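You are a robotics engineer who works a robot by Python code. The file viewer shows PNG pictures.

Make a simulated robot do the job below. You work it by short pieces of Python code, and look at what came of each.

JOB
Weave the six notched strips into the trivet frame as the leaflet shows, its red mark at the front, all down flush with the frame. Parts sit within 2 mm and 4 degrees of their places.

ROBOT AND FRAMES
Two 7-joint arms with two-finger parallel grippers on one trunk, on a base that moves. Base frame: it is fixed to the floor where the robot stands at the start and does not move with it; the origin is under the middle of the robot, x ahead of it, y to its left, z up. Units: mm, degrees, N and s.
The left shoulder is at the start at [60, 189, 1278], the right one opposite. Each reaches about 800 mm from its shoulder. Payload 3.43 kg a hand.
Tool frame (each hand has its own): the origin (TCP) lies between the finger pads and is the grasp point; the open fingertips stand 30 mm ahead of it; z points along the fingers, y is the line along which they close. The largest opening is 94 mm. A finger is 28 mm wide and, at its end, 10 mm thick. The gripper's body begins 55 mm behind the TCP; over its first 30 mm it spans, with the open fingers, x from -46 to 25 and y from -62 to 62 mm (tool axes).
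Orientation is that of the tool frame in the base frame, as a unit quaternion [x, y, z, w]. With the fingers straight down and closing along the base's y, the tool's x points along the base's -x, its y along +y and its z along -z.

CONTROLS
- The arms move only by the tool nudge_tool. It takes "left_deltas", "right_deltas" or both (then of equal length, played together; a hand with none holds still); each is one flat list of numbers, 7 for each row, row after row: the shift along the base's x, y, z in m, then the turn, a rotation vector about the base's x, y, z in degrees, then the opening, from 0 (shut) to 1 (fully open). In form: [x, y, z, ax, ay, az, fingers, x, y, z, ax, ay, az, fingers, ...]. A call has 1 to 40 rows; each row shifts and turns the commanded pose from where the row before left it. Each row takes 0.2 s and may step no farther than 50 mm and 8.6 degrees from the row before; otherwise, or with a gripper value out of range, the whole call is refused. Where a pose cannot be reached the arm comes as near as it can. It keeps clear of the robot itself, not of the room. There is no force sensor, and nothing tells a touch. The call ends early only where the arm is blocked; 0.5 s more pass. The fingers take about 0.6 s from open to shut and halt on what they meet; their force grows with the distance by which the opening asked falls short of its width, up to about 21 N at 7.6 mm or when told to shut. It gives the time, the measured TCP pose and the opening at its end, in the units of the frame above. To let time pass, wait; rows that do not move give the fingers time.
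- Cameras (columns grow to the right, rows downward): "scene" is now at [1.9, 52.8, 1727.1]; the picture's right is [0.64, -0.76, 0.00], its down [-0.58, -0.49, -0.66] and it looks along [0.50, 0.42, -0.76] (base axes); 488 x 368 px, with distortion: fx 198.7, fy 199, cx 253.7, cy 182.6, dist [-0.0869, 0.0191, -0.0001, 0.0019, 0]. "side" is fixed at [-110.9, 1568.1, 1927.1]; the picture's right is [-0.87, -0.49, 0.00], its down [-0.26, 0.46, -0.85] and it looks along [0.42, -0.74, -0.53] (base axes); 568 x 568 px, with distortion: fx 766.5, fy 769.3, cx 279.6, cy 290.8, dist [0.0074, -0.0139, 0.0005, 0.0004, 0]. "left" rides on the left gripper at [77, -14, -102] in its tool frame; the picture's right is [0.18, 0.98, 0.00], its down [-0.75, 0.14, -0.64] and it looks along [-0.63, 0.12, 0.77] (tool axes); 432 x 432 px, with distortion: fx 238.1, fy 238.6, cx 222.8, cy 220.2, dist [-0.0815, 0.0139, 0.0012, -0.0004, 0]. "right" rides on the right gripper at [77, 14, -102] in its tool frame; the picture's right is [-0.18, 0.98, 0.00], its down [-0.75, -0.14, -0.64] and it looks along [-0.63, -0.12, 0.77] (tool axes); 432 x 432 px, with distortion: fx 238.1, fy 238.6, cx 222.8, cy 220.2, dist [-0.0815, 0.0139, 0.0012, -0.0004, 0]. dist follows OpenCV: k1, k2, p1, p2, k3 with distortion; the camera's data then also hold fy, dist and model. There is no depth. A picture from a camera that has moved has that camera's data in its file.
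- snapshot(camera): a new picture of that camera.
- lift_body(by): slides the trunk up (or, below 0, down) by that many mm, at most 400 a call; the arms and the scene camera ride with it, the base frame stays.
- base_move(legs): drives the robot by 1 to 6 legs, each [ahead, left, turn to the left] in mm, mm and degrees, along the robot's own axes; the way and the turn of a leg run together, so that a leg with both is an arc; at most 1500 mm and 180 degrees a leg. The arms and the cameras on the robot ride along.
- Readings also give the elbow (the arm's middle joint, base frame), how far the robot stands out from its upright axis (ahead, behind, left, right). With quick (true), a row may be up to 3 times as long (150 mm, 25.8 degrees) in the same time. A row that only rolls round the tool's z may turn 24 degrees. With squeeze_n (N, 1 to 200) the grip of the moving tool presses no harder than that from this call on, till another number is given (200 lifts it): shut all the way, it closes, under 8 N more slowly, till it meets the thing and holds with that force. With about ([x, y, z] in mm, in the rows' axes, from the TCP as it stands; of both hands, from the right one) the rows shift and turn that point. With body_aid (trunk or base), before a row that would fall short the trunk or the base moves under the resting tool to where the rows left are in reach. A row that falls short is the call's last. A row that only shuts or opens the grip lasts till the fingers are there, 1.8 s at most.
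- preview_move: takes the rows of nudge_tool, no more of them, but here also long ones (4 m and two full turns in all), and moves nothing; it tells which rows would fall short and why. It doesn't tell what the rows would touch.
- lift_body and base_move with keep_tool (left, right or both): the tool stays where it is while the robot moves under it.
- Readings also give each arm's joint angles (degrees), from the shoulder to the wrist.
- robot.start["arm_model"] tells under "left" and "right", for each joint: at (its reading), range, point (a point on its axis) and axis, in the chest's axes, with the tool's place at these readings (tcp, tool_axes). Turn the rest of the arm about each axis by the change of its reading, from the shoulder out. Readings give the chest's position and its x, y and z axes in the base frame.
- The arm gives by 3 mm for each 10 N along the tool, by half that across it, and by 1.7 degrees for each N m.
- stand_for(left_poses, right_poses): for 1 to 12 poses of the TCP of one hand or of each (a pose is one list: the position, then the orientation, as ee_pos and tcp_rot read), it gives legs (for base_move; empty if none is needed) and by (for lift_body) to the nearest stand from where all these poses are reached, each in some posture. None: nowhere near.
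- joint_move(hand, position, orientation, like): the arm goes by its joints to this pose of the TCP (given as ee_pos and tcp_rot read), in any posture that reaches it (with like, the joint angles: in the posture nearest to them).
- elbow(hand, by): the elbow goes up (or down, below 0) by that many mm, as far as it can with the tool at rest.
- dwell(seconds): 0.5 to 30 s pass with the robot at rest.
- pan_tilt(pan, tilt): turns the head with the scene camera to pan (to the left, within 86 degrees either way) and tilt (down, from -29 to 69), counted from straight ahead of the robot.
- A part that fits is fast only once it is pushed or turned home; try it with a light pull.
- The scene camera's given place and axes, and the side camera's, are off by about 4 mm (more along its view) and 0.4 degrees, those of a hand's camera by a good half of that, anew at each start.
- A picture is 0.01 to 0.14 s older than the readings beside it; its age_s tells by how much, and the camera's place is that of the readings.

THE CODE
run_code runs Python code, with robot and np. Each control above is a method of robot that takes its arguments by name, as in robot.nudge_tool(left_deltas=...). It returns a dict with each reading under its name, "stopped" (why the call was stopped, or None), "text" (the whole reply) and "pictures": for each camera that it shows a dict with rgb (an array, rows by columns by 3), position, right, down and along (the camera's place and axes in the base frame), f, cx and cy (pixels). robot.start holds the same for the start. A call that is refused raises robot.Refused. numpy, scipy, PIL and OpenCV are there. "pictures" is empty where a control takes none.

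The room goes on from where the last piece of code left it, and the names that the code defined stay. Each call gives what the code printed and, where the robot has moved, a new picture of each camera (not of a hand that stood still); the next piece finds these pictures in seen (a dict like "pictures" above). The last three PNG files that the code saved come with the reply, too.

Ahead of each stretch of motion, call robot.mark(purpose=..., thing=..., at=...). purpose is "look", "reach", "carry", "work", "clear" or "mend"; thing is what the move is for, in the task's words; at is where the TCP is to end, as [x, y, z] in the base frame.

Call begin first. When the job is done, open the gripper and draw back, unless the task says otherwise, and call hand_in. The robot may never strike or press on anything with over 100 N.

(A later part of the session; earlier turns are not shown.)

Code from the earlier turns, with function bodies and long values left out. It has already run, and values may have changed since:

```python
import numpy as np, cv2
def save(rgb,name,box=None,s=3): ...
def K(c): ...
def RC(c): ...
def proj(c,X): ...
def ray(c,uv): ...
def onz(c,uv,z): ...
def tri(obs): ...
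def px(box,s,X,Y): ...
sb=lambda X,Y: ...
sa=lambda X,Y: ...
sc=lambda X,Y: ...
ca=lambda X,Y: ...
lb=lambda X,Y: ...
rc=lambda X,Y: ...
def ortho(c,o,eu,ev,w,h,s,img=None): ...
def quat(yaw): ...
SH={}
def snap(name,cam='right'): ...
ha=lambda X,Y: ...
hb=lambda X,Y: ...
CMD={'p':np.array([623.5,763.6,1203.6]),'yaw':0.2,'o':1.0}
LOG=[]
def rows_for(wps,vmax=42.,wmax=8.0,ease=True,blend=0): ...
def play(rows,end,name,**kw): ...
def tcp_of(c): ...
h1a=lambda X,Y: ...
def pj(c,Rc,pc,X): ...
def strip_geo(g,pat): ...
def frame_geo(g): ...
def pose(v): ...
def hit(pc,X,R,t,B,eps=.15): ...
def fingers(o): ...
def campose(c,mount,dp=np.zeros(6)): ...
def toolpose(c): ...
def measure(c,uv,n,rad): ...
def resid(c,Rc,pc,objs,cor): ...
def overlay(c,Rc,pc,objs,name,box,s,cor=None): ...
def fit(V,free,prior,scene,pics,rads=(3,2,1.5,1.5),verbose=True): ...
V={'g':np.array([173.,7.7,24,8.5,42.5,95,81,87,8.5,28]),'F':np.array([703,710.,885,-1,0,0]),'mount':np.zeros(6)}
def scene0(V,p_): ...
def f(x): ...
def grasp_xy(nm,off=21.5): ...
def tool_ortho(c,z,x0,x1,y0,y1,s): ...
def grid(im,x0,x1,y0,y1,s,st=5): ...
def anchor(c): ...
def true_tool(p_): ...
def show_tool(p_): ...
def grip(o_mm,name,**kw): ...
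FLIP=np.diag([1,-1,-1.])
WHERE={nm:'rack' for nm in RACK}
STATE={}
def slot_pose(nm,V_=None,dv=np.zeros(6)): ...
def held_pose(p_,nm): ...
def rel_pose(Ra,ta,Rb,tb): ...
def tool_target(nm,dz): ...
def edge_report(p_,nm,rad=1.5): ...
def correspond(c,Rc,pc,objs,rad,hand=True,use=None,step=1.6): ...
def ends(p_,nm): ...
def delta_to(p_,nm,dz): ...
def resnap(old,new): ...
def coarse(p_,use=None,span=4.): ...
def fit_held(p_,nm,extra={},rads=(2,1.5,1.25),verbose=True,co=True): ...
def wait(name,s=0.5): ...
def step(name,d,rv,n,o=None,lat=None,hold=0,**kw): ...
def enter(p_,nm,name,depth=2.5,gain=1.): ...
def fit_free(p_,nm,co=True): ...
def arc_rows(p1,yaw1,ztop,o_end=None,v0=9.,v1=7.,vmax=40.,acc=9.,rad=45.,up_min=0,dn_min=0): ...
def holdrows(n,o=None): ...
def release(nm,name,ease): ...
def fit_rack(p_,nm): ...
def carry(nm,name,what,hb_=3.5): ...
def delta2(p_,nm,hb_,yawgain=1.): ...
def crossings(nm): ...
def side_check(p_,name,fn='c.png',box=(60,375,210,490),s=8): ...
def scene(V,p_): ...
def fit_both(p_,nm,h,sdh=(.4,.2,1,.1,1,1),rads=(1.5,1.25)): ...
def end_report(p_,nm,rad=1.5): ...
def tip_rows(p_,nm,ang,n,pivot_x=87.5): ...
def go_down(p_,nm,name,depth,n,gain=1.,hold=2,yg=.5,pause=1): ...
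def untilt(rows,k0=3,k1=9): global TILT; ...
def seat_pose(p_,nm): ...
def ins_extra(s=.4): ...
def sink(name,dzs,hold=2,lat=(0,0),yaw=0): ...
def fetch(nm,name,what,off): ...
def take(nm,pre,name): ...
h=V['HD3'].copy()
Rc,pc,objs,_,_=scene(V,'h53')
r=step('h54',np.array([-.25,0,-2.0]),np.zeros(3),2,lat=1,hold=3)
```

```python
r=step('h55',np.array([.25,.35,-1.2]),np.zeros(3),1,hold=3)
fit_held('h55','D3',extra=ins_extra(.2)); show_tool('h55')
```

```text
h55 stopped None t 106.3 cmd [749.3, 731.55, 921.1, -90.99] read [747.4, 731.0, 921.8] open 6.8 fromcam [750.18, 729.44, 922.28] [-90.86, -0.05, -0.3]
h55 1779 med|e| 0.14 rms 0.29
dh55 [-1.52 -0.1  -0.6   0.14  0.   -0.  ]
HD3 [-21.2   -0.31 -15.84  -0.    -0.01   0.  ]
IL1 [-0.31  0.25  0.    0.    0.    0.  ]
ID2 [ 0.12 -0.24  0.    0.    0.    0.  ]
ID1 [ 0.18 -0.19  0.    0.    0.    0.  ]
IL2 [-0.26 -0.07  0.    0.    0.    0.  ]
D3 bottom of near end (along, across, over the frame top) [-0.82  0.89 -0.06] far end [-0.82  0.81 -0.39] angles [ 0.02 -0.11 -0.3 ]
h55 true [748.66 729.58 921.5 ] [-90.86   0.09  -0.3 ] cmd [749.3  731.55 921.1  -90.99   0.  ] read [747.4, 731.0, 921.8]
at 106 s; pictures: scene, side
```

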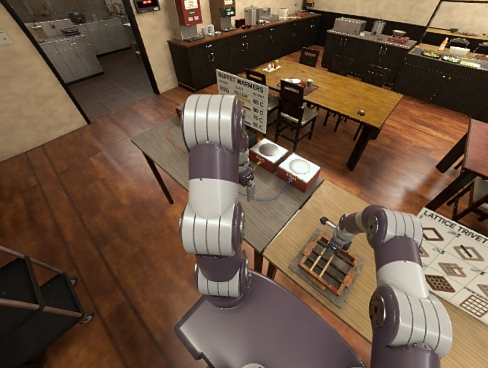

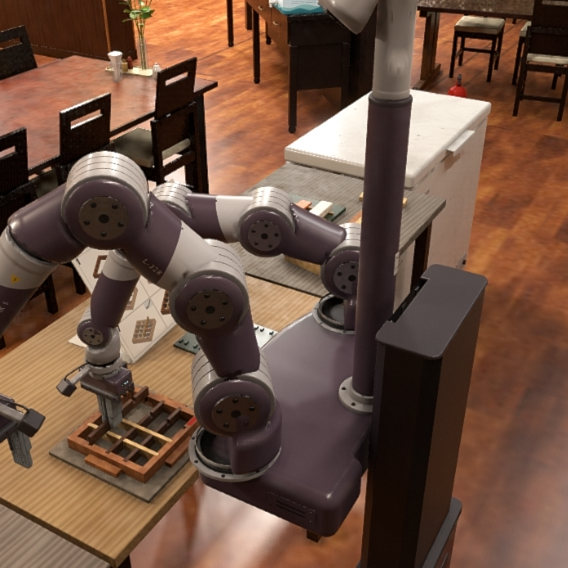

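```python
r=step('h56',np.array([.55,.55,.2]),np.zeros(3),1,hold=4)
fit_held('h56','D3',extra=ins_extra(.2)); show_tool('h56')
for p_ in LOG[-4:]: c=SH[p_]; print(p_,c['time'],c['right_joint angles'],c['chest position'])
```

```text
h56 stopped None t 107.4 cmd [749.85, 732.1, 921.3, -90.99] read [750.0, 731.5, 922.8] open 6.8 fromcam [749.45, 730.9, 920.69] [-90.97, -0.03, -0.2]
h56 1756 med|e| 0.14 rms 0.28
dh56 [-0.08 -0.46  1.03  0.08 -0.1   0.11]
HD3 [-21.2   -0.29 -15.84   0.    -0.01   0.  ]
IL1 [-0.33  0.26  0.    0.    0.    0.  ]
ID2 [ 0.09 -0.26  0.    0.    0.    0.  ]
ID1 [ 0.21 -0.2   0.    0.    0.    0.  ]
IL2 [-0.22 -0.06  0.    0.    0.    0.  ]
D3 bottom of near end (along, across, over the frame top) [ 0.14 -0.1  -0.02] far end [ 0.14 -0.18 -0.23] angles [ 0.03 -0.07 -0.29]
h56 true [749.69 730.55 921.59] [-90.86   0.05  -0.3 ] cmd [749.85 732.1  921.3  -90.99   0.  ] read [750.0, 731.5, 922.8]
h53 104.3 [-25.3, 63.8, 11.4, 78.0, -0.2, 26.5, 116.5] [274.4, 722.3, 1279.0]
h54 105.4 [-25.3, 63.8, 11.5, 78.0, -0.3, 26.4, 116.6] [274.3, 722.3, 1279.0]
h55 106.3 [-25.3, 64.0, 11.6, 78.0, -0.3, 26.1, 116.6] [274.3, 722.3, 1279.0]
h56 107.4 [-25.4, 64.2, 11.5, 77.7, -0.3, 26.4, 116.6] [274.4, 722.3, 1279.0]
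at 107 s; pictures: scene, side
```

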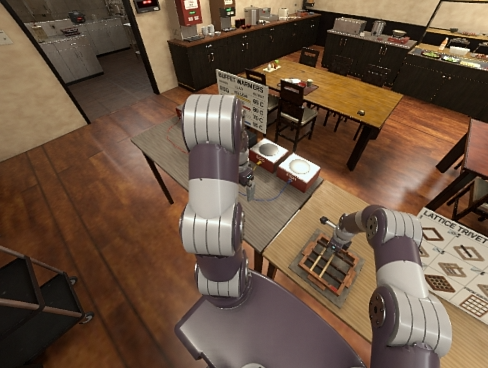

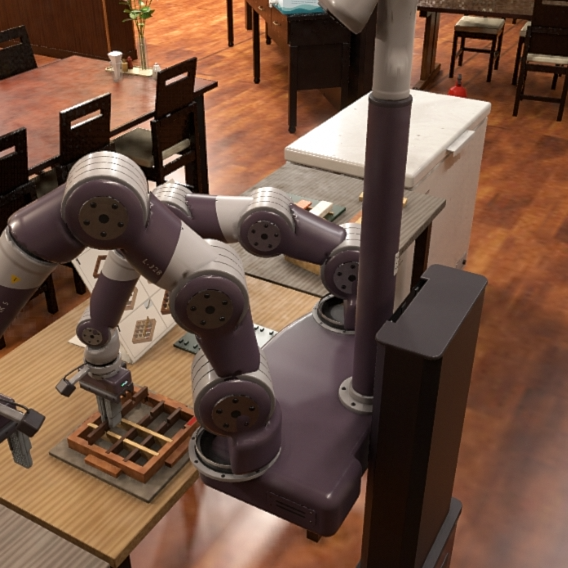

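```python
r=sink('h57',[.7,1.,1.5])
h=V['HD3'].copy(); h[3]=0
fit_both('h57','D3',h,sdh=(.3,.2,.4,.1,.5,1),rads=(2,1.5,1.25)); crossings('D3')
```

```text
h57 stopped None t 108.5 cmd [749.85, 732.1, 918.1, -90.99] read [749.3, 731.8, 918.1] open 6.8 fromcam [750.09, 731.49, 918.9] [-90.81, -0.01, -0.05]
h57 1746 med|e| 0.15 rms 0.29
s57 589 med|e| 0.08 rms 0.15
held [-21.17  -0.34 -15.61   0.01  -0.04   0.  ] {'L1': array([-0.33,  0.26]), 'D2': array([ 0.07, -0.25]), 'D1': array([ 0.27, -0.21]), 'L2': array([-0.29, -0.04])}
h57 true [749.66 730.87 918.76] [-90.89   0.04  -0.17] cmd [749.85 732.1  918.1  -90.99   0.  ] read [749.3, 731.8, 918.1]
D3 bottom of near end (along, across, over the frame top) [ 0.48 -0.05 -2.59] far end [ 0.48 -0.08 -2.84] angles [ 0.01 -0.08 -0.17]
crossings {'L1': array([-0.26, -0.33]), 'L2': array([ 0.04, -0.29])}
at 109 s; pictures: scene, side
```

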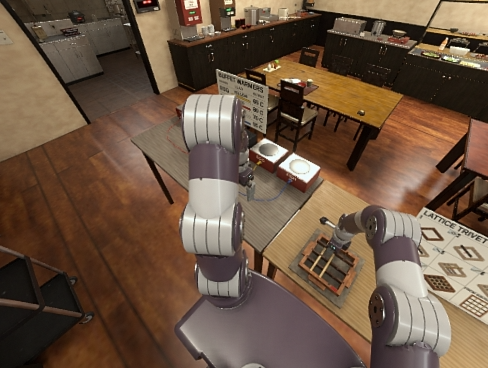

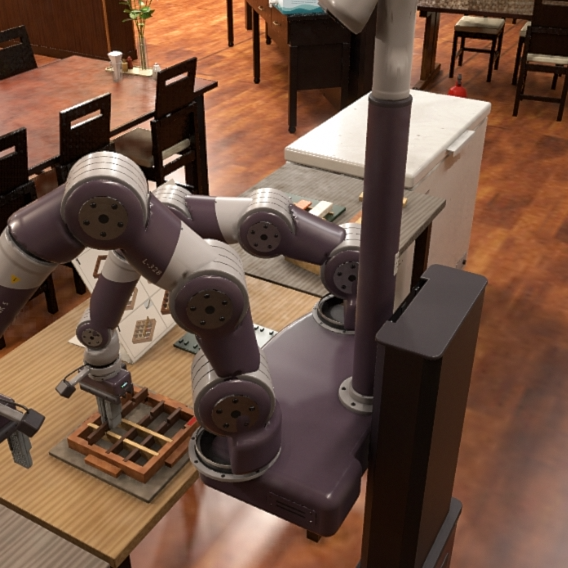

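```python
rows=[.1e-3,-.3e-3,-2e-3,0,0,0,0, .1e-3,-.25e-3,-3e-3,0,0,0,0, 0,0,-2e-3,0,0,0,0]+holdrows(2)
r=play([float(x) for x in rows],np.r_[CMD['p']+[.2,-.55,-7],CMD['yaw'],0],'h58')
h=V['HD3'].copy(); h[3]=0
fit_both('h58','D3',h,sdh=(.3,.2,.3,.1,.4,1),rads=(2,1.5,1.25)); crossings('D3')
```

```text
h58 stopped None t 109.7 cmd [750.05, 731.55, 911.1, -90.99] read [749.8, 731.3, 910.6] open 6.8 fromcam [749.93, 732.67, 911.04] [-90.88, -0.03, -0.01]
h58 1681 med|e| 0.15 rms 0.29
s58 586 med|e| 0.09 rms 0.15
held [-21.12  -0.39 -15.47   0.01  -0.01   0.  ] {'L1': array([-0.39,  0.27]), 'D2': array([ 0.11, -0.26]), 'D1': array([ 0.19, -0.22]), 'L2': array([-0.3 , -0.04])}
h58 true [749.77 730.92 910.51] [-90.9    0.05  -0.07] cmd [750.05 731.55 911.1  -90.99   0.  ] read [749.8, 731.3, 910.6]
D3 bottom of near end (along, across, over the frame top) [  0.58  -0.17 -10.73] far end [  0.58  -0.16 -10.92] angles [-0.   -0.06 -0.07]
crossings {'L1': array([-0.27, -0.39]), 'L2': array([ 0.04, -0.3 ])}
at 110 s; pictures: scene, right, side
```

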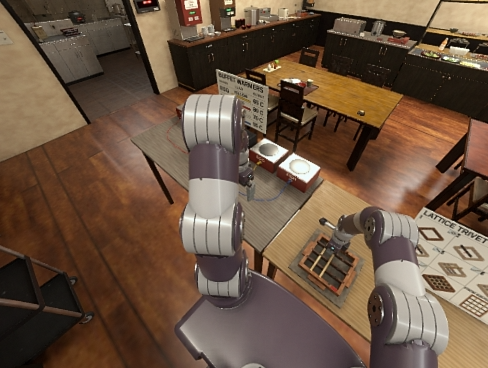

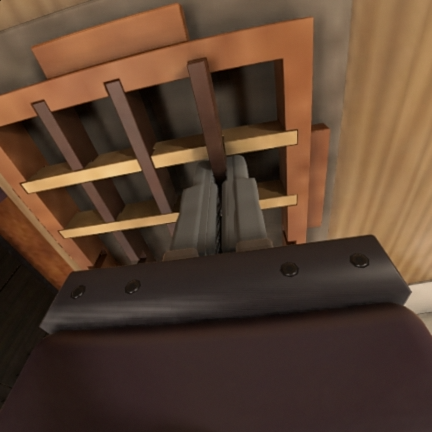

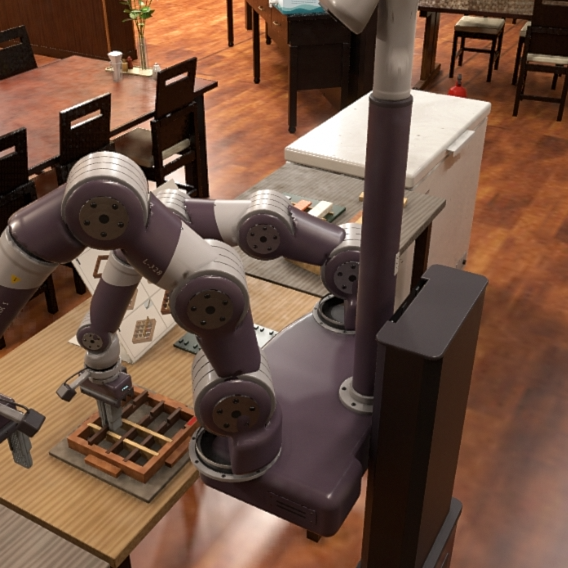

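```python
r=step('h59',np.array([.2,-.7,.1]),np.zeros(3),1,hold=3)
h=V['HD3'].copy(); h[3]=0
fit_both('h59','D3',h,sdh=(.3,.2,.2,.1,.3,1),rads=(2,1.5,1.25)); crossings('D3')
```

```text
h59 stopped None t 110.6 cmd [750.25, 730.85, 911.2, -90.99] read [748.8, 730.7, 911.4] open 6.8 fromcam [749.71, 730.38, 911.38] [-90.97, 0.02, -0.0]
h59 1743 med|e| 0.16 rms 0.29
s59 586 med|e| 0.09 rms 0.16
held [-21.1   -0.39 -15.44   0.02   0.02   0.  ] {'L1': array([-0.37,  0.25]), 'D2': array([ 0.08, -0.26]), 'D1': array([ 0.2 , -0.22]), 'L2': array([-0.3 , -0.04])}
h59 true [749.74 729.88 911.  ] [-90.9    0.12  -0.1 ] cmd [750.25 730.85 911.2  -90.99   0.  ] read [748.8, 730.7, 911.4]
D3 bottom of near end (along, across, over the frame top) [ -0.4   -0.15 -10.19] far end [ -0.4   -0.17 -10.48] angles [ 0.01 -0.09 -0.1 ]
crossings {'L1': array([-0.25, -0.37]), 'L2': array([ 0.04, -0.3 ])}
at 111 s; pictures: scene, side
```

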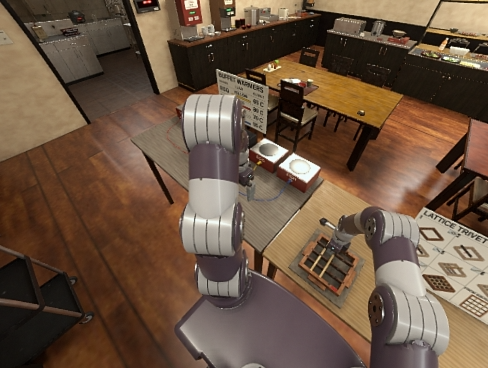

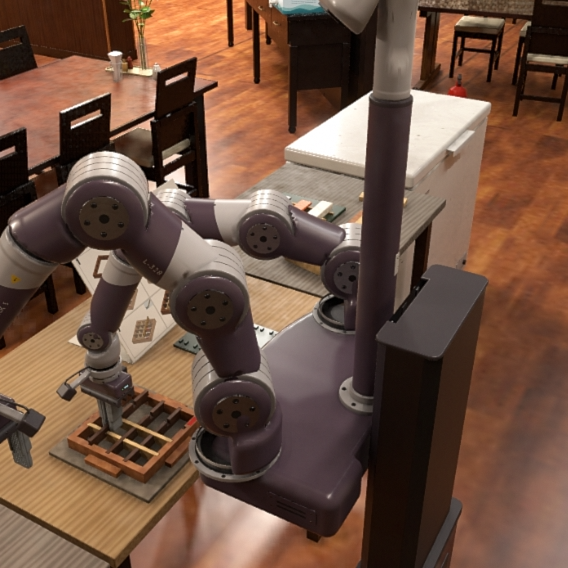

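```python
rows=[.1e-3,.25e-3,-.4e-3,0,0,0,0, 0,.1e-3,-.7e-3,0,0,0,0, 0,0,-.9e-3,0,0,0,0, 0,0,-1.1e-3,0,0,0,0]+holdrows(2)
r=play([float(x) for x in rows],np.r_[CMD['p']+[.1,.35,-3.1],CMD['yaw'],0],'h60')
h=V['HD3'].copy(); h[3]=0
fit_both('h60','D3',h,sdh=(.3,.2,.4,.1,.5,1),rads=(2,1.5,1.25)); crossings('D3')
```

```text
h60 stopped None t 111.9 cmd [750.35, 731.2, 908.1, -90.99] read [749.4, 730.7, 910.8] open 6.8 fromcam [749.74, 731.09, 909.86] [-90.85, 0.04, 0.07]
h60 1731 med|e| 0.16 rms 0.30
s60 589 med|e| 0.08 rms 0.15
held [-21.07  -0.39 -15.43   0.01   0.07   0.  ] {'L1': array([-0.4 ,  0.24]), 'D2': array([ 0.08, -0.28]), 'D1': array([ 0.16, -0.23]), 'L2': array([-0.45, -0.12])}
h60 true [749.8  730.01 909.48] [-90.89   0.05  -0.02] cmd [750.35 731.2  908.1  -90.99   0.  ] read [749.4, 730.7, 910.8]
D3 bottom of near end (along, across, over the frame top) [ -0.3   -0.17 -11.86] far end [ -0.3   -0.18 -11.78] angles [ 0.    0.03 -0.01]
crossings {'L1': array([-0.24, -0.4 ]), 'L2': array([ 0.12, -0.45])}
at 112 s; pictures: scene, side
```

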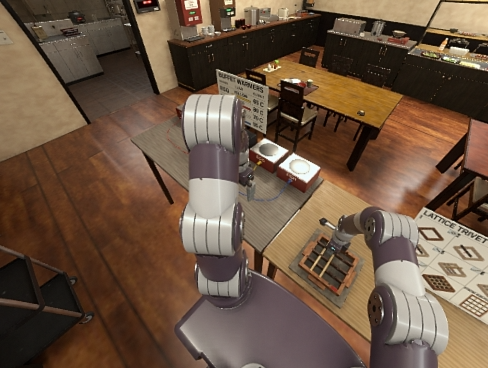

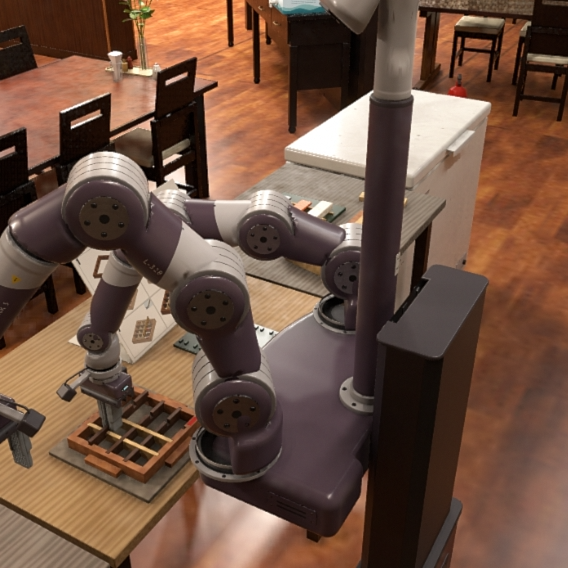

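```python
r=step('h61',np.array([.1,.3,-1.5]),np.zeros(3),2,lat=1,hold=2)
h=V['HD3'].copy(); h[3]=0
fit_both('h61','D3',h,sdh=(.3,.2,.4,.1,.5,1),rads=(2,1.5,1.25)); crossings('D3')
```

```text
h61 stopped None t 113.0 cmd [750.45, 731.5, 906.6, -90.99] read [749.0, 731.0, 908.5] open 6.8 fromcam [750.59, 730.66, 908.7] [-90.92, -0.15, -0.01]
h61 1739 med|e| 0.16 rms 0.29
s61 590 med|e| 0.09 rms 0.15
held [-21.03  -0.43 -15.29   0.01   0.11   0.  ] {'L1': array([-0.43,  0.25]), 'D2': array([ 0.06, -0.27]), 'D1': array([ 0.2 , -0.25]), 'L2': array([-0.53,  0.04])}
h61 true [749.83 730.04 907.85] [-90.89   0.04   0.03] cmd [750.45 731.5  906.6  -90.99   0.  ] read [749.0, 731.0, 908.5]
D3 bottom of near end (along, across, over the frame top) [ -0.25  -0.21 -13.42] far end [ -0.25  -0.22 -13.2 ] angles [0.   0.07 0.03]
crossings {'L1': array([-0.25, -0.43]), 'L2': array([-0.04, -0.53])}
at 113 s; pictures: scene, side
```

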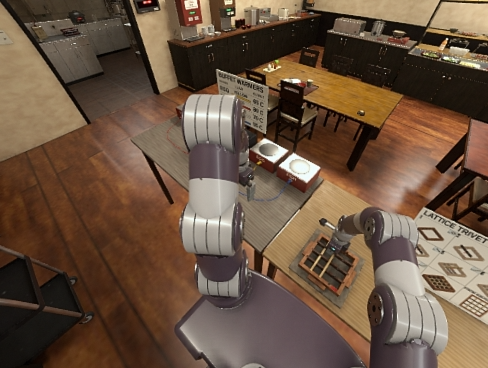

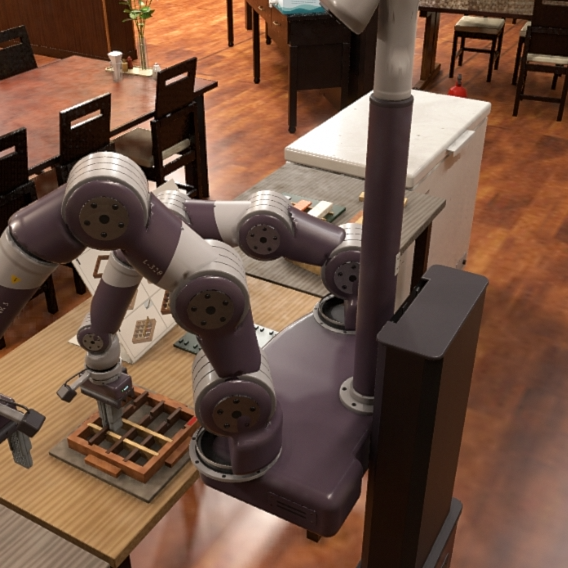

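```python
robot.mark(purpose="work",thing="press the third dark strip home",at=[749.8,730.3,899.8])
r=step('h62',np.array([-.1,-.15,-8.1-1.3]),np.zeros(3),4,hold=2)
h=V['HD3'].copy(); h[3]=0
fit_both('h62','D3',h,sdh=(.3,.2,.4,.1,.5,1),rads=(2,1.5,1.25))
save(SH['h62']['rgb'],'a.png',(0,30,340,260),4); save(SH['s62']['rgb'],'b.png',(60,375,210,490),8)
```

```text
h62 stopped None t 114.2 cmd [750.35, 731.35, 897.2, -90.99] read [748.7, 731.2, 899.7] open 6.8 fromcam [750.56, 731.29, 900.93] [-90.94, 0.03, -0.13]
h62 1766 med|e| 0.16 rms 0.31
s62 595 med|e| 0.09 rms 0.16
held [-20.99  -0.4  -15.59  -0.07   0.23   0.  ] {'L1': array([-0.34,  0.25]), 'D2': array([ 0.09, -0.  ]), 'D1': array([ 0.18, -0.25]), 'L2': array([-0.39,  0.13])}
h62 true [749.77 729.88 900.04] [-90.9    0.11  -0.13] cmd [750.35 731.35 897.2  -90.99   0.  ] read [748.7, 731.2, 899.7]
D3 bottom of near end (along, across, over the frame top) [ -0.38  -0.35 -21.63] far end [ -0.38  -0.11 -21.24] angles [-0.08  0.13 -0.13]
at 114 s; pictures: scene, right, side, a.png, b.png
```

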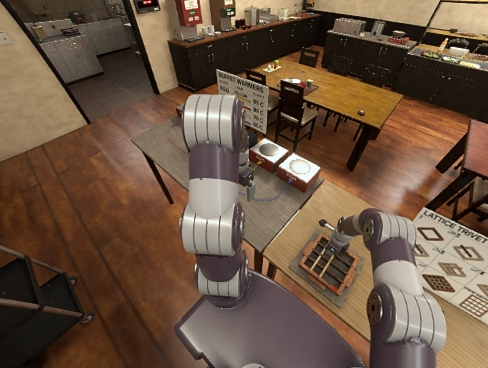

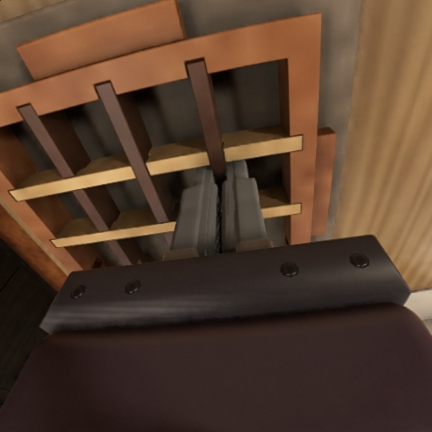

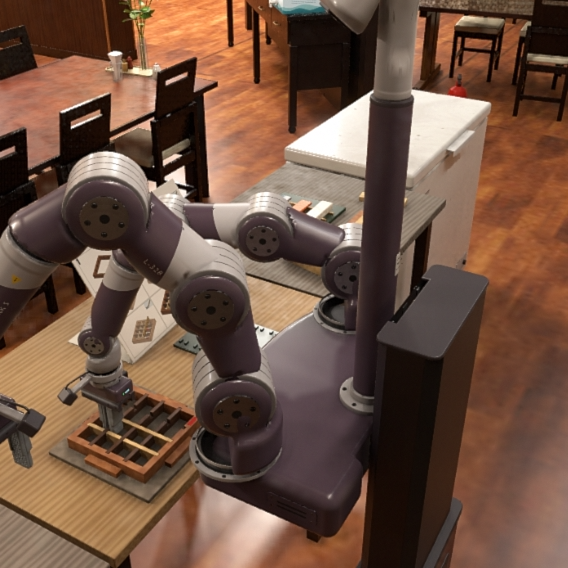

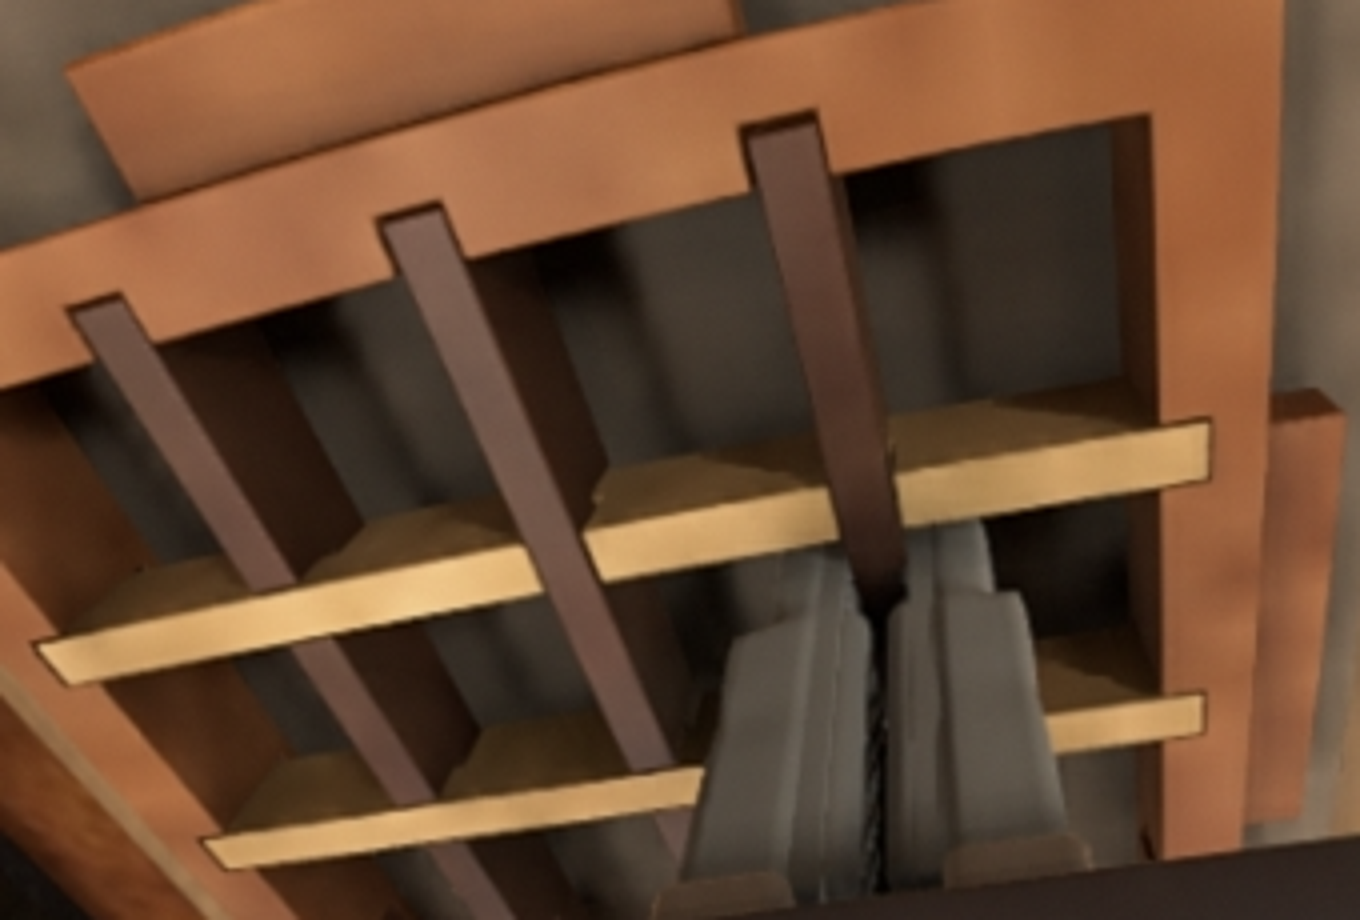

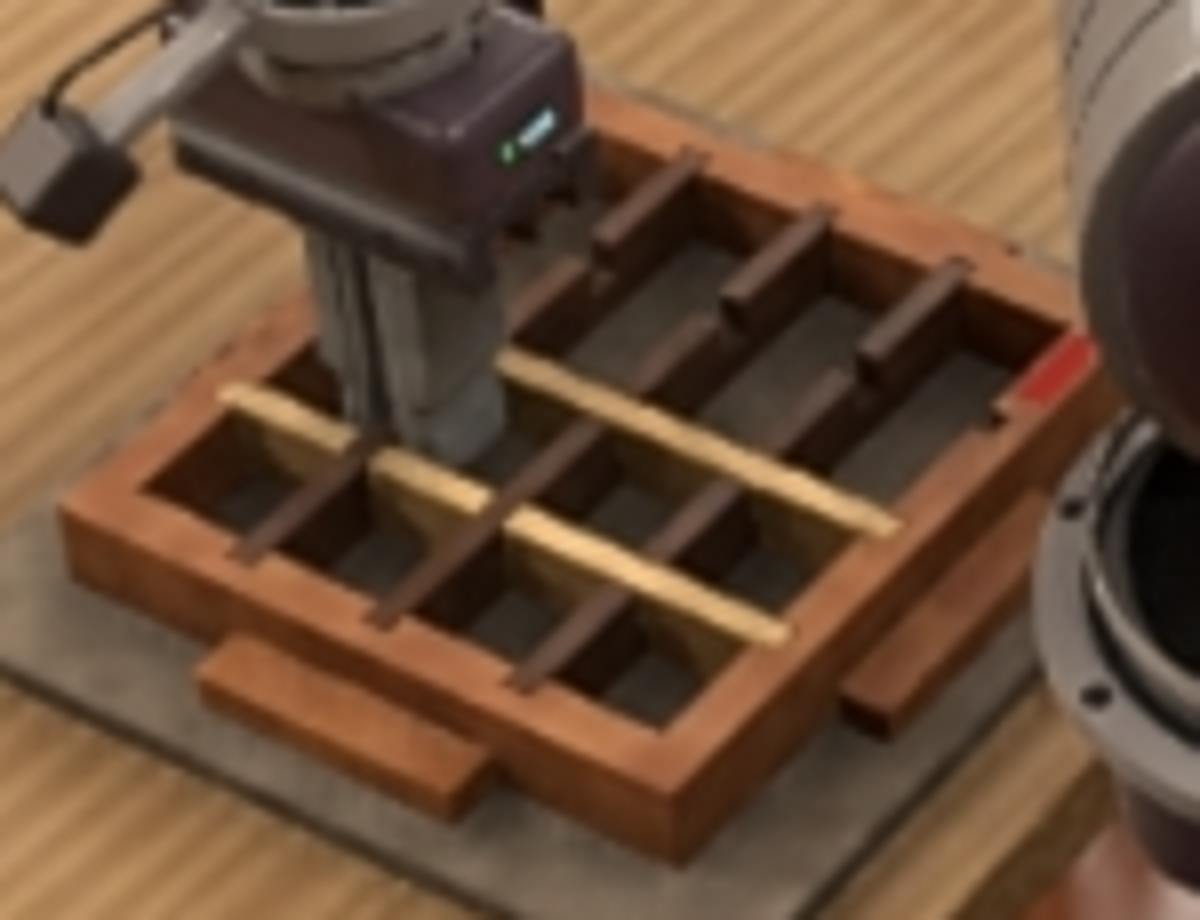

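```python
r=step('h63',np.array([0,.6,2.7]),np.zeros(3),1,hold=3)
h=V['HD3'].copy(); h[3]=0
fit_both('h63','D3',h,sdh=(.3,.2,.3,.1,.4,1),rads=(2,1.5,1.25))
```

```text
h63 stopped None t 115.1 cmd [750.35, 731.95, 899.9, -90.99] read [748.8, 731.2, 899.8] open 6.8 fromcam [750.36, 730.95, 900.92] [-90.96, 0.0, 0.08]
h63 1762 med|e| 0.15 rms 0.30
s63 593 med|e| 0.09 rms 0.16
held [-21.01  -0.44 -15.69  -0.06   0.27   0.  ] {'L1': array([-0.32,  0.26]), 'D2': array([0.08, 0.03]), 'D1': array([ 0.15, -0.25]), 'L2': array([-0.34,  0.14])}
h63 true [749.82 729.86 900.05] [-90.89   0.12   0.01] cmd [750.35 731.95 899.9  -90.99   0.  ] read [748.8, 731.2, 899.8]
D3 bottom of near end (along, across, over the frame top) [ -0.41  -0.33 -21.76] far end [ -0.41  -0.13 -21.32] angles [-0.06  0.15  0.01]
at 115 s; pictures: scene, side
```

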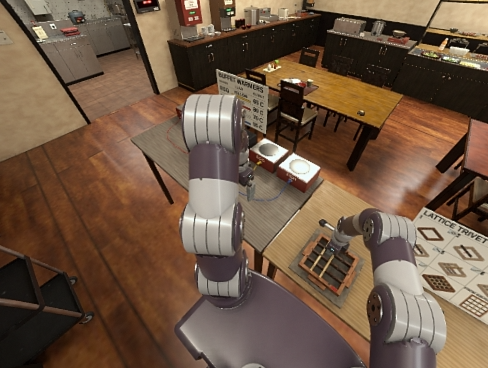

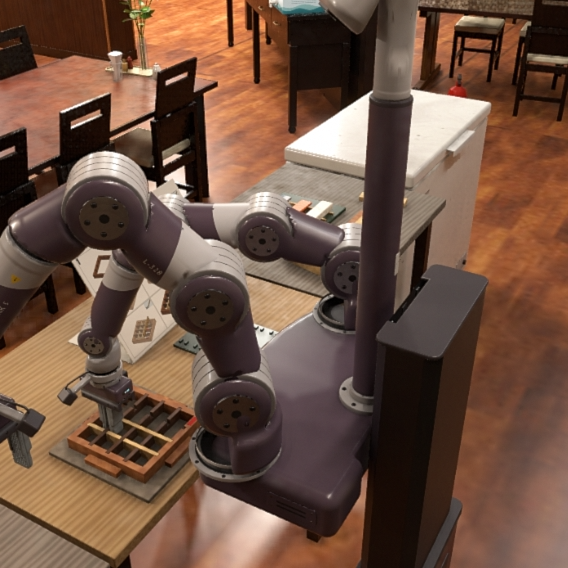

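```python
r=step('h64',np.array([0,.25,.35]),np.zeros(3),1,hold=3)
h=V['HD3'].copy(); h[3]=0
fit_both('h64','D3',h,sdh=(.3,.2,.3,.1,.4,1),rads=(2,1.5,1.25))
```

```text
h64 stopped None t 116.0 cmd [750.35, 732.2, 900.25, -90.99] read [748.8, 731.2, 899.8] open 6.8 fromcam [750.36, 730.94, 900.93] [-90.97, -0.0, 0.08]
h64 1763 med|e| 0.15 rms 0.30
s64 596 med|e| 0.09 rms 0.16
held [-21.    -0.45 -15.73  -0.05   0.23   0.  ] {'L1': array([-0.33,  0.26]), 'D2': array([0.1 , 0.03]), 'D1': array([ 0.15, -0.25]), 'L2': array([-0.33,  0.15])}
h64 true [749.83 729.87 900.05] [-90.9    0.11   0.  ] cmd [750.35 732.2  900.25 -90.99   0.  ] read [748.8, 731.2, 899.8]
D3 bottom of near end (along, across, over the frame top) [ -0.39  -0.32 -21.76] far end [ -0.39  -0.16 -21.4 ] angles [-0.05  0.12  0.01]
at 116 s; pictures: scene, side
```

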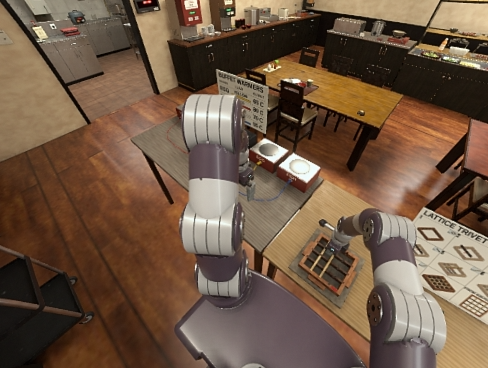

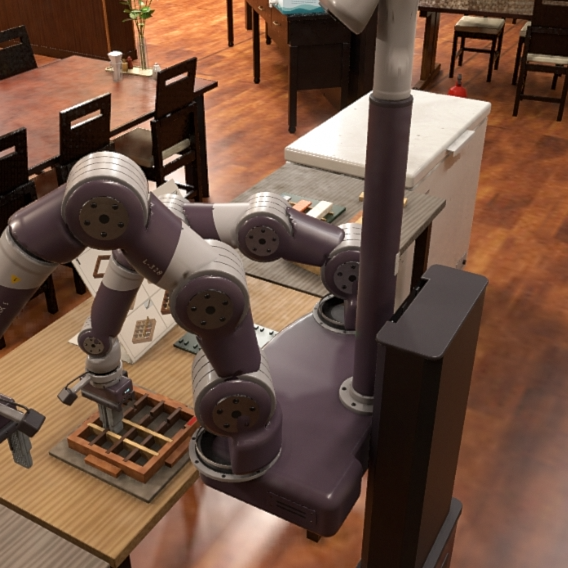

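```python
sp=seat_pose('h64','D3')
r=release('D3','h65',0); V['ID3']=sp; print(sp)
assert r['right_opening']>20
r=fetch('L3','h66',"the light strip with three notches down (step 7)",np.array([1.7,.5,.3]))
fit_rack('h66','L3')
Rc,pc,objs,_,_=scene(V,'h66'); overlay(SH['h66'],Rc,pc,objs,'a.png',(0,0,432,280),3.5)
save(snap('s66','side')['rgb'],'c.png',(40,370,235,510),6)
```

```text
h65 stopped None t 116.6 cmd [750.35, 732.2, 900.25, -90.99] read [751.5, 731.4, 901.6] open 24.0 fromcam [752.85, 731.24, 901.48] [-90.95, 0.28, -0.19]
[-0.34 -0.24  0.    0.    0.    0.  ]
19 rows
h66 stopped None t 121.8 cmd [725.41, 360.72, 894.7, -91.1] read [725.7, 361.8, 895.5] open 24.0 fromcam [726.48, 360.64, 894.88] [-90.81, -0.04, -0.26]
h66 243 med|e| 0.15 rms 0.21
L3 in the tool [-20.93  -0.24 -15.7   -0.08  -0.03   0.15]
h66 true [726.78 360.96 894.38] [-90.83  -0.04  -0.15] cmd [725.41 360.72 894.7  -91.1    0.26] read [725.7, 361.8, 895.5]
at 122 s; pictures: scene, right, side, a.png, c.png
```

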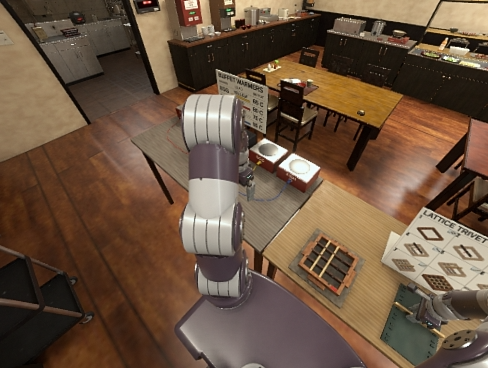

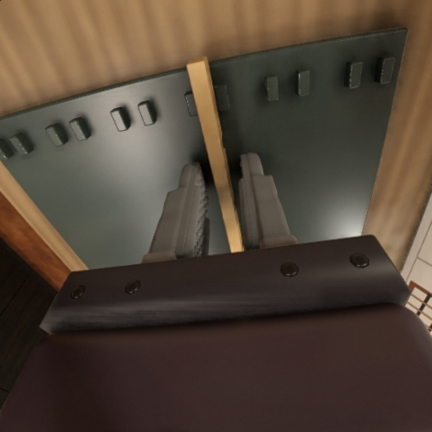

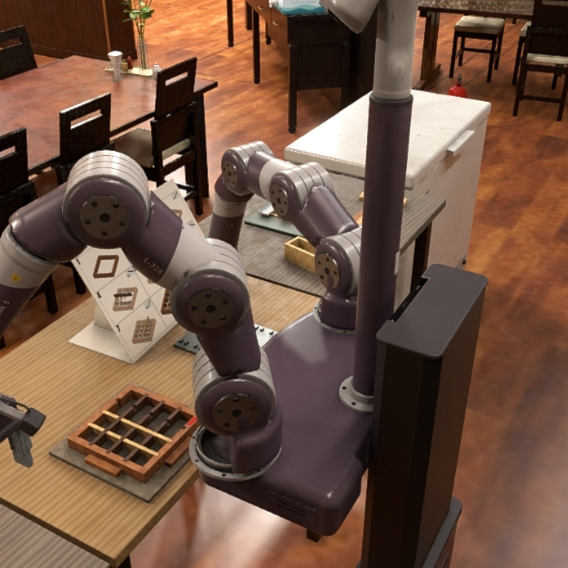

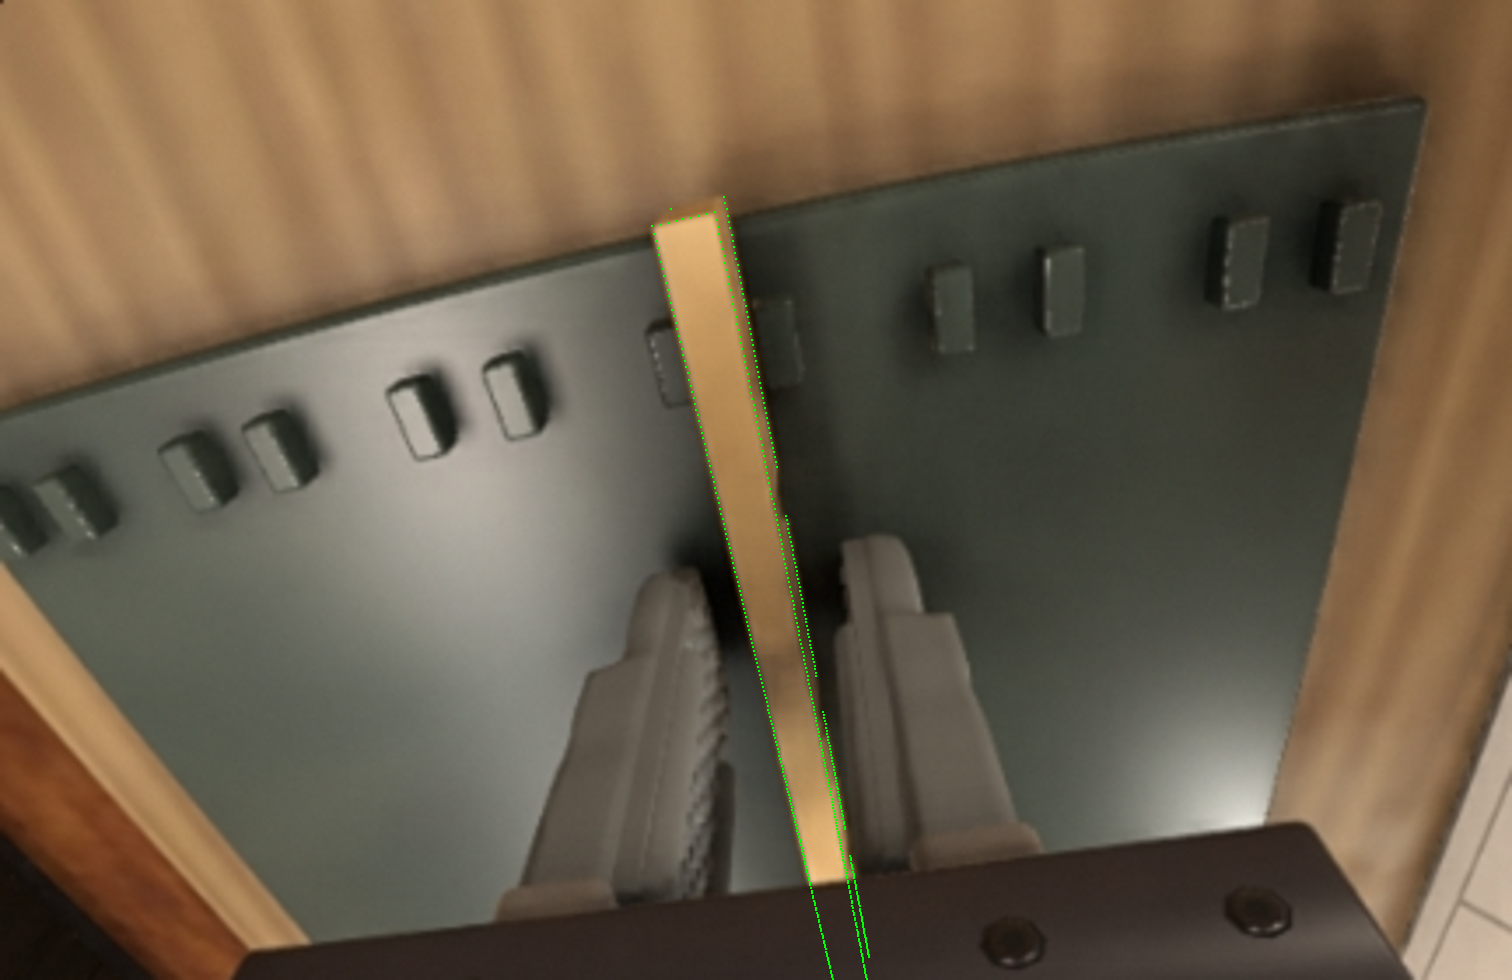

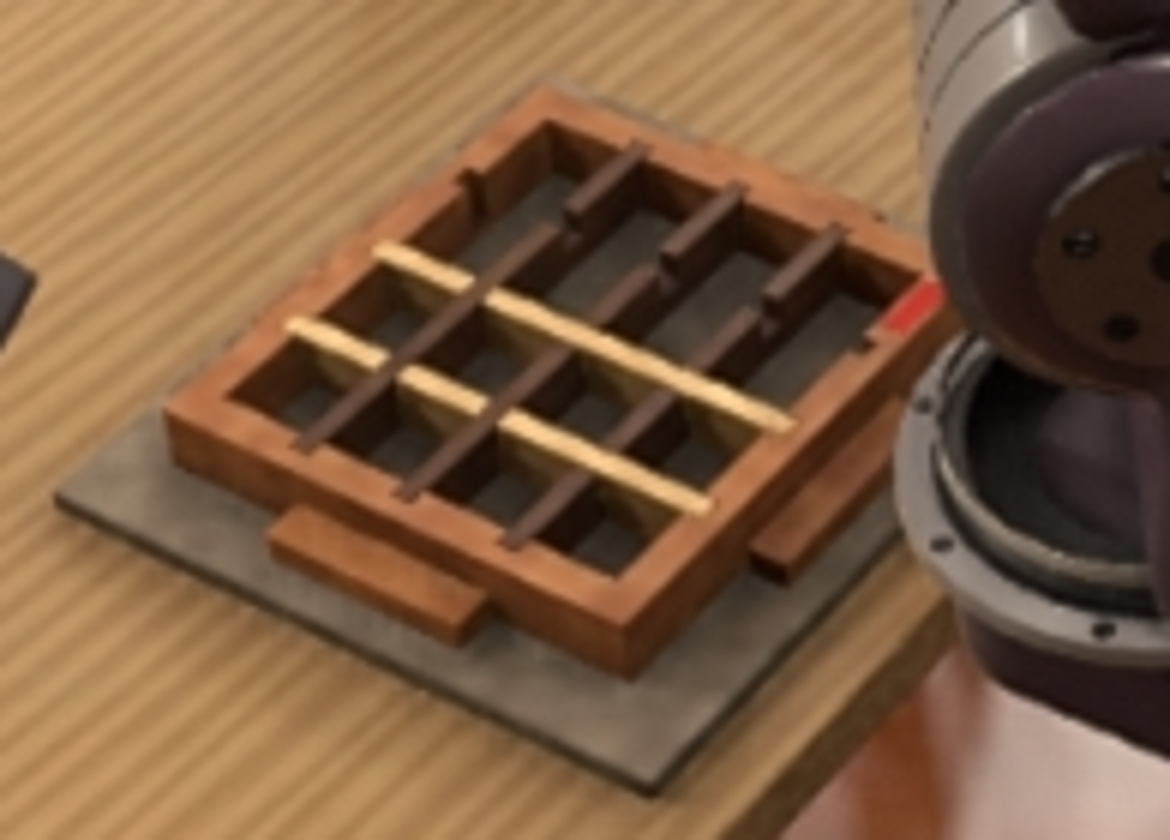

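```python
r=grip(0,'h67'); assert 6<r['right_opening']<8.5
V['HL3']=np.array([-21.,-.33,-15.4,0,0,0]); WHERE['L3']='held'
OFFG=np.array([.7,-.8,.5])
r=carry('L3','h68',"the last light strip to the right slots",hb_=3.)
fit_held('h68','L3',extra=ins_extra()); show_tool('h68')
h=V['HL3'].copy(); h[3]=0; fit_both('h68','L3',h,sdh=(.3,.2,1,.06,.3,1)); crossings('L3')
Rc,pc,objs,_,_=scene(V,'h68'); overlay(SH['h68'],Rc,pc,objs,'a.png',(0,0,432,280),3.5)
for k in('D1','D2','D3','L3'): end_report('h68',k)
```

```text
h67 stopped None t 122.5 cmd [725.41, 360.72, 894.7, -91.1] read [726.2, 361.9, 895.7] open 6.8 fromcam [727.08, 361.55, 894.17] [-90.96, 0.06, -0.2]
19 rows [684.31 667.68 923.76] [-0.89  0.    0.  ]
h68 stopped None t 127.8 cmd [684.31, 667.68, 923.76, -0.99] read [685.2, 667.8, 924.7] open 6.8 fromcam [687.01, 668.46, 925.38] [-0.84, 0.22, 0.04]
h68 2026 med|e| 0.15 rms 0.26
dh68 [-0.92 -1.81 -0.91  0.01  0.01  0.01]
HL3 [-21.21  -0.38 -15.4   -0.02   0.     0.  ]
ID3 [-0.44 -0.27  0.    0.    0.    0.  ]
IL1 [-0.1   0.35  0.    0.    0.    0.  ]
ID2 [ 0.37 -0.22  0.    0.    0.    0.  ]
ID1 [ 0.29 -0.28  0.    0.    0.    0.  ]
IL2 [-0.01  0.3   0.    0.    0.    0.  ]
L3 bottom of near end (along, across, over the frame top) [-1.23  0.03  3.27] far end [-1.23 -0.08  3.09] angles [ 0.03 -0.06 -0.23]
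h68 true [686.07 666.68 924.46] [-0.83  0.23  0.06] cmd [684.31 667.68 923.76  -0.99   0.  ] read [685.2, 667.8, 924.7]
h68 2024 med|e| 0.15 rms 0.26
s68 649 med|e| 0.08 rms 0.17
held [-21.2   -0.41 -15.38  -0.01  -0.12   0.  ] {'D3': array([-0.46, -0.26]), 'L1': array([-0.09,  0.35]), 'D2': array([ 0.4 , -0.23]), 'D1': array([ 0.29, -0.28]), 'L2': array([0. , 0.3])}
h68 true [686.07 666.68 924.45] [-0.83  0.23  0.06] cmd [684.31 667.68 923.76  -0.99   0.  ] read [685.2, 667.8, 924.7]
L3 bottom of near end (along, across, over the frame top) [-1.18  0.01  3.47] far end [-1.18 -0.13  2.91] angles [ 0.05 -0.18 -0.23]
crossings {'D3': array([-0.26,  0.46]), 'D2': array([-0.23, -0.4 ]), 'D1': array([-0.28, -0.29])}
h68 D1 ['-87.5:-0.25(18)', '-38.6:-0.34(8)', '-4.4:-0.00(19)', '4.4:+0.15(19)', '38.6:-0.05(20)', '47.5:+0.05(21)']
h68 D2 ['-4.4:-0.13(12)', '4.4:+0.09(12)', '87.5:+0.85(14)']
h68 D3 ['87.5:-0.04(9)']
h68 L3 ['87.5:-0.01(30)']
at 128 s; pictures: scene, right, side, a.png
```

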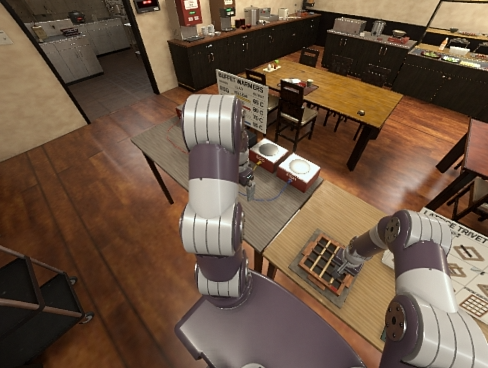

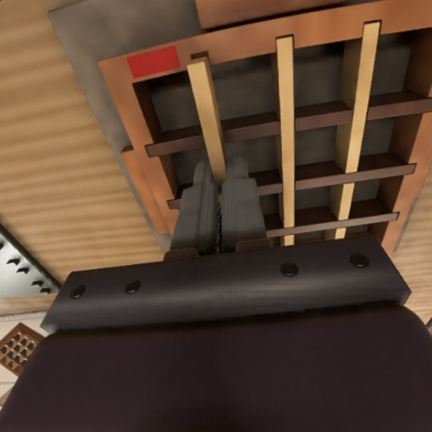

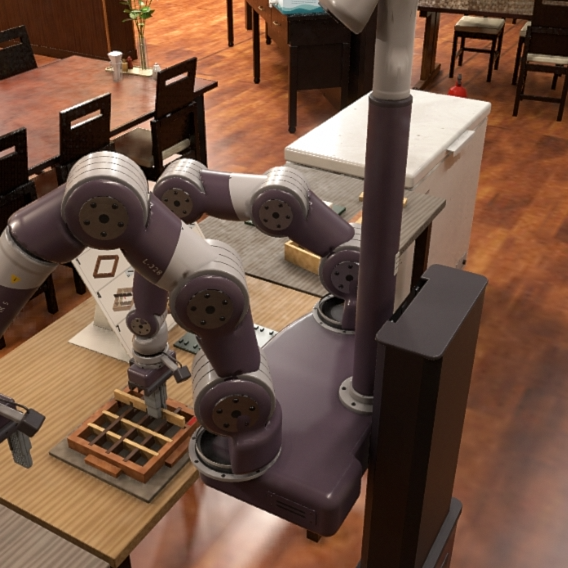

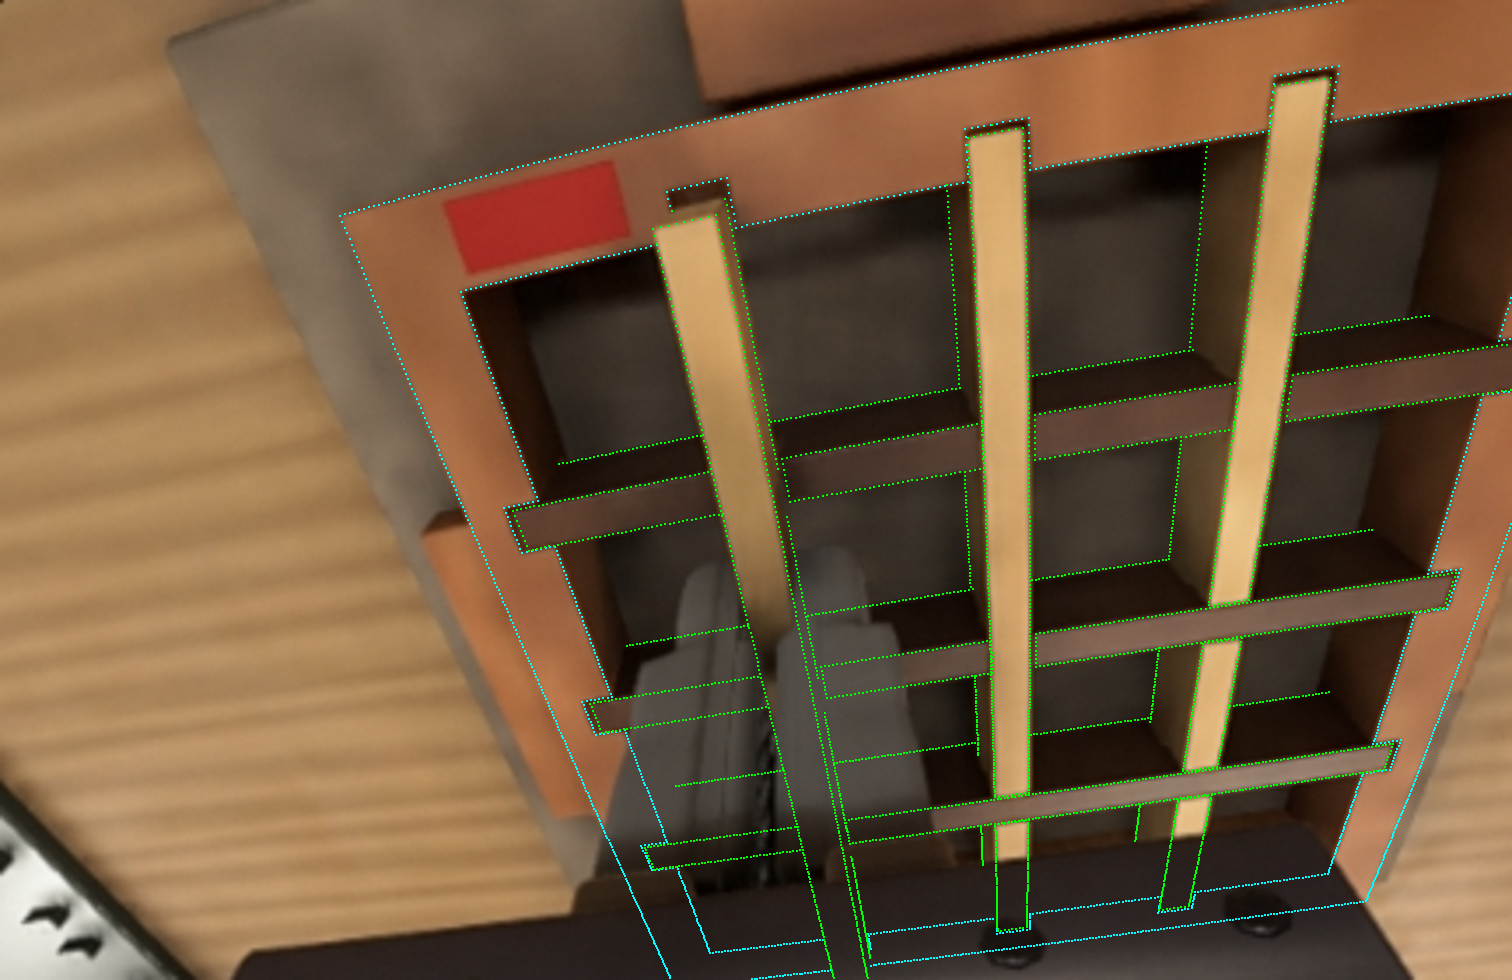

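```python
V['HL3'][3]=0
r=step('h69',np.array([-.9,0,-2.2]),np.zeros(3),2,lat=1,hold=3)
fit_held('h69','L3',extra=ins_extra(.2)); show_tool('h69')
save(SH['h69']['rgb'],'a.png',(255,90,432,250),8)
```

```text
h69 stopped None t 128.9 cmd [683.41, 667.68, 921.56, -0.99] read [683.7, 667.7, 922.9] open 6.8 fromcam [685.18, 667.86, 923.74] [-0.92, 0.28, -0.01]
h69 1996 med|e| 0.16 rms 0.27
dh69 [-0.67 -1.65 -1.41 -0.05  0.08  0.08]
HL3 [-21.22  -0.41 -15.38  -0.02  -0.12   0.  ]
ID3 [-0.49 -0.29  0.    0.    0.    0.  ]
IL1 [-0.1   0.33  0.    0.    0.    0.  ]
ID2 [ 0.3  -0.25  0.    0.    0.    0.  ]
ID1 [ 0.33 -0.29  0.    0.    0.    0.  ]
IL2 [-0.01  0.22  0.    0.    0.    0.  ]
L3 bottom of near end (along, across, over the frame top) [0.47 0.47 1.27] far end [0.47 0.36 0.69] angles [ 0.04 -0.19 -0.23]
h69 true [684.4  666.24 922.24] [-0.84  0.23  0.07] cmd [683.41 667.68 921.56  -0.99   0.  ] read [683.7, 667.7, 922.9]
at 129 s; pictures: scene, side, a.png
```

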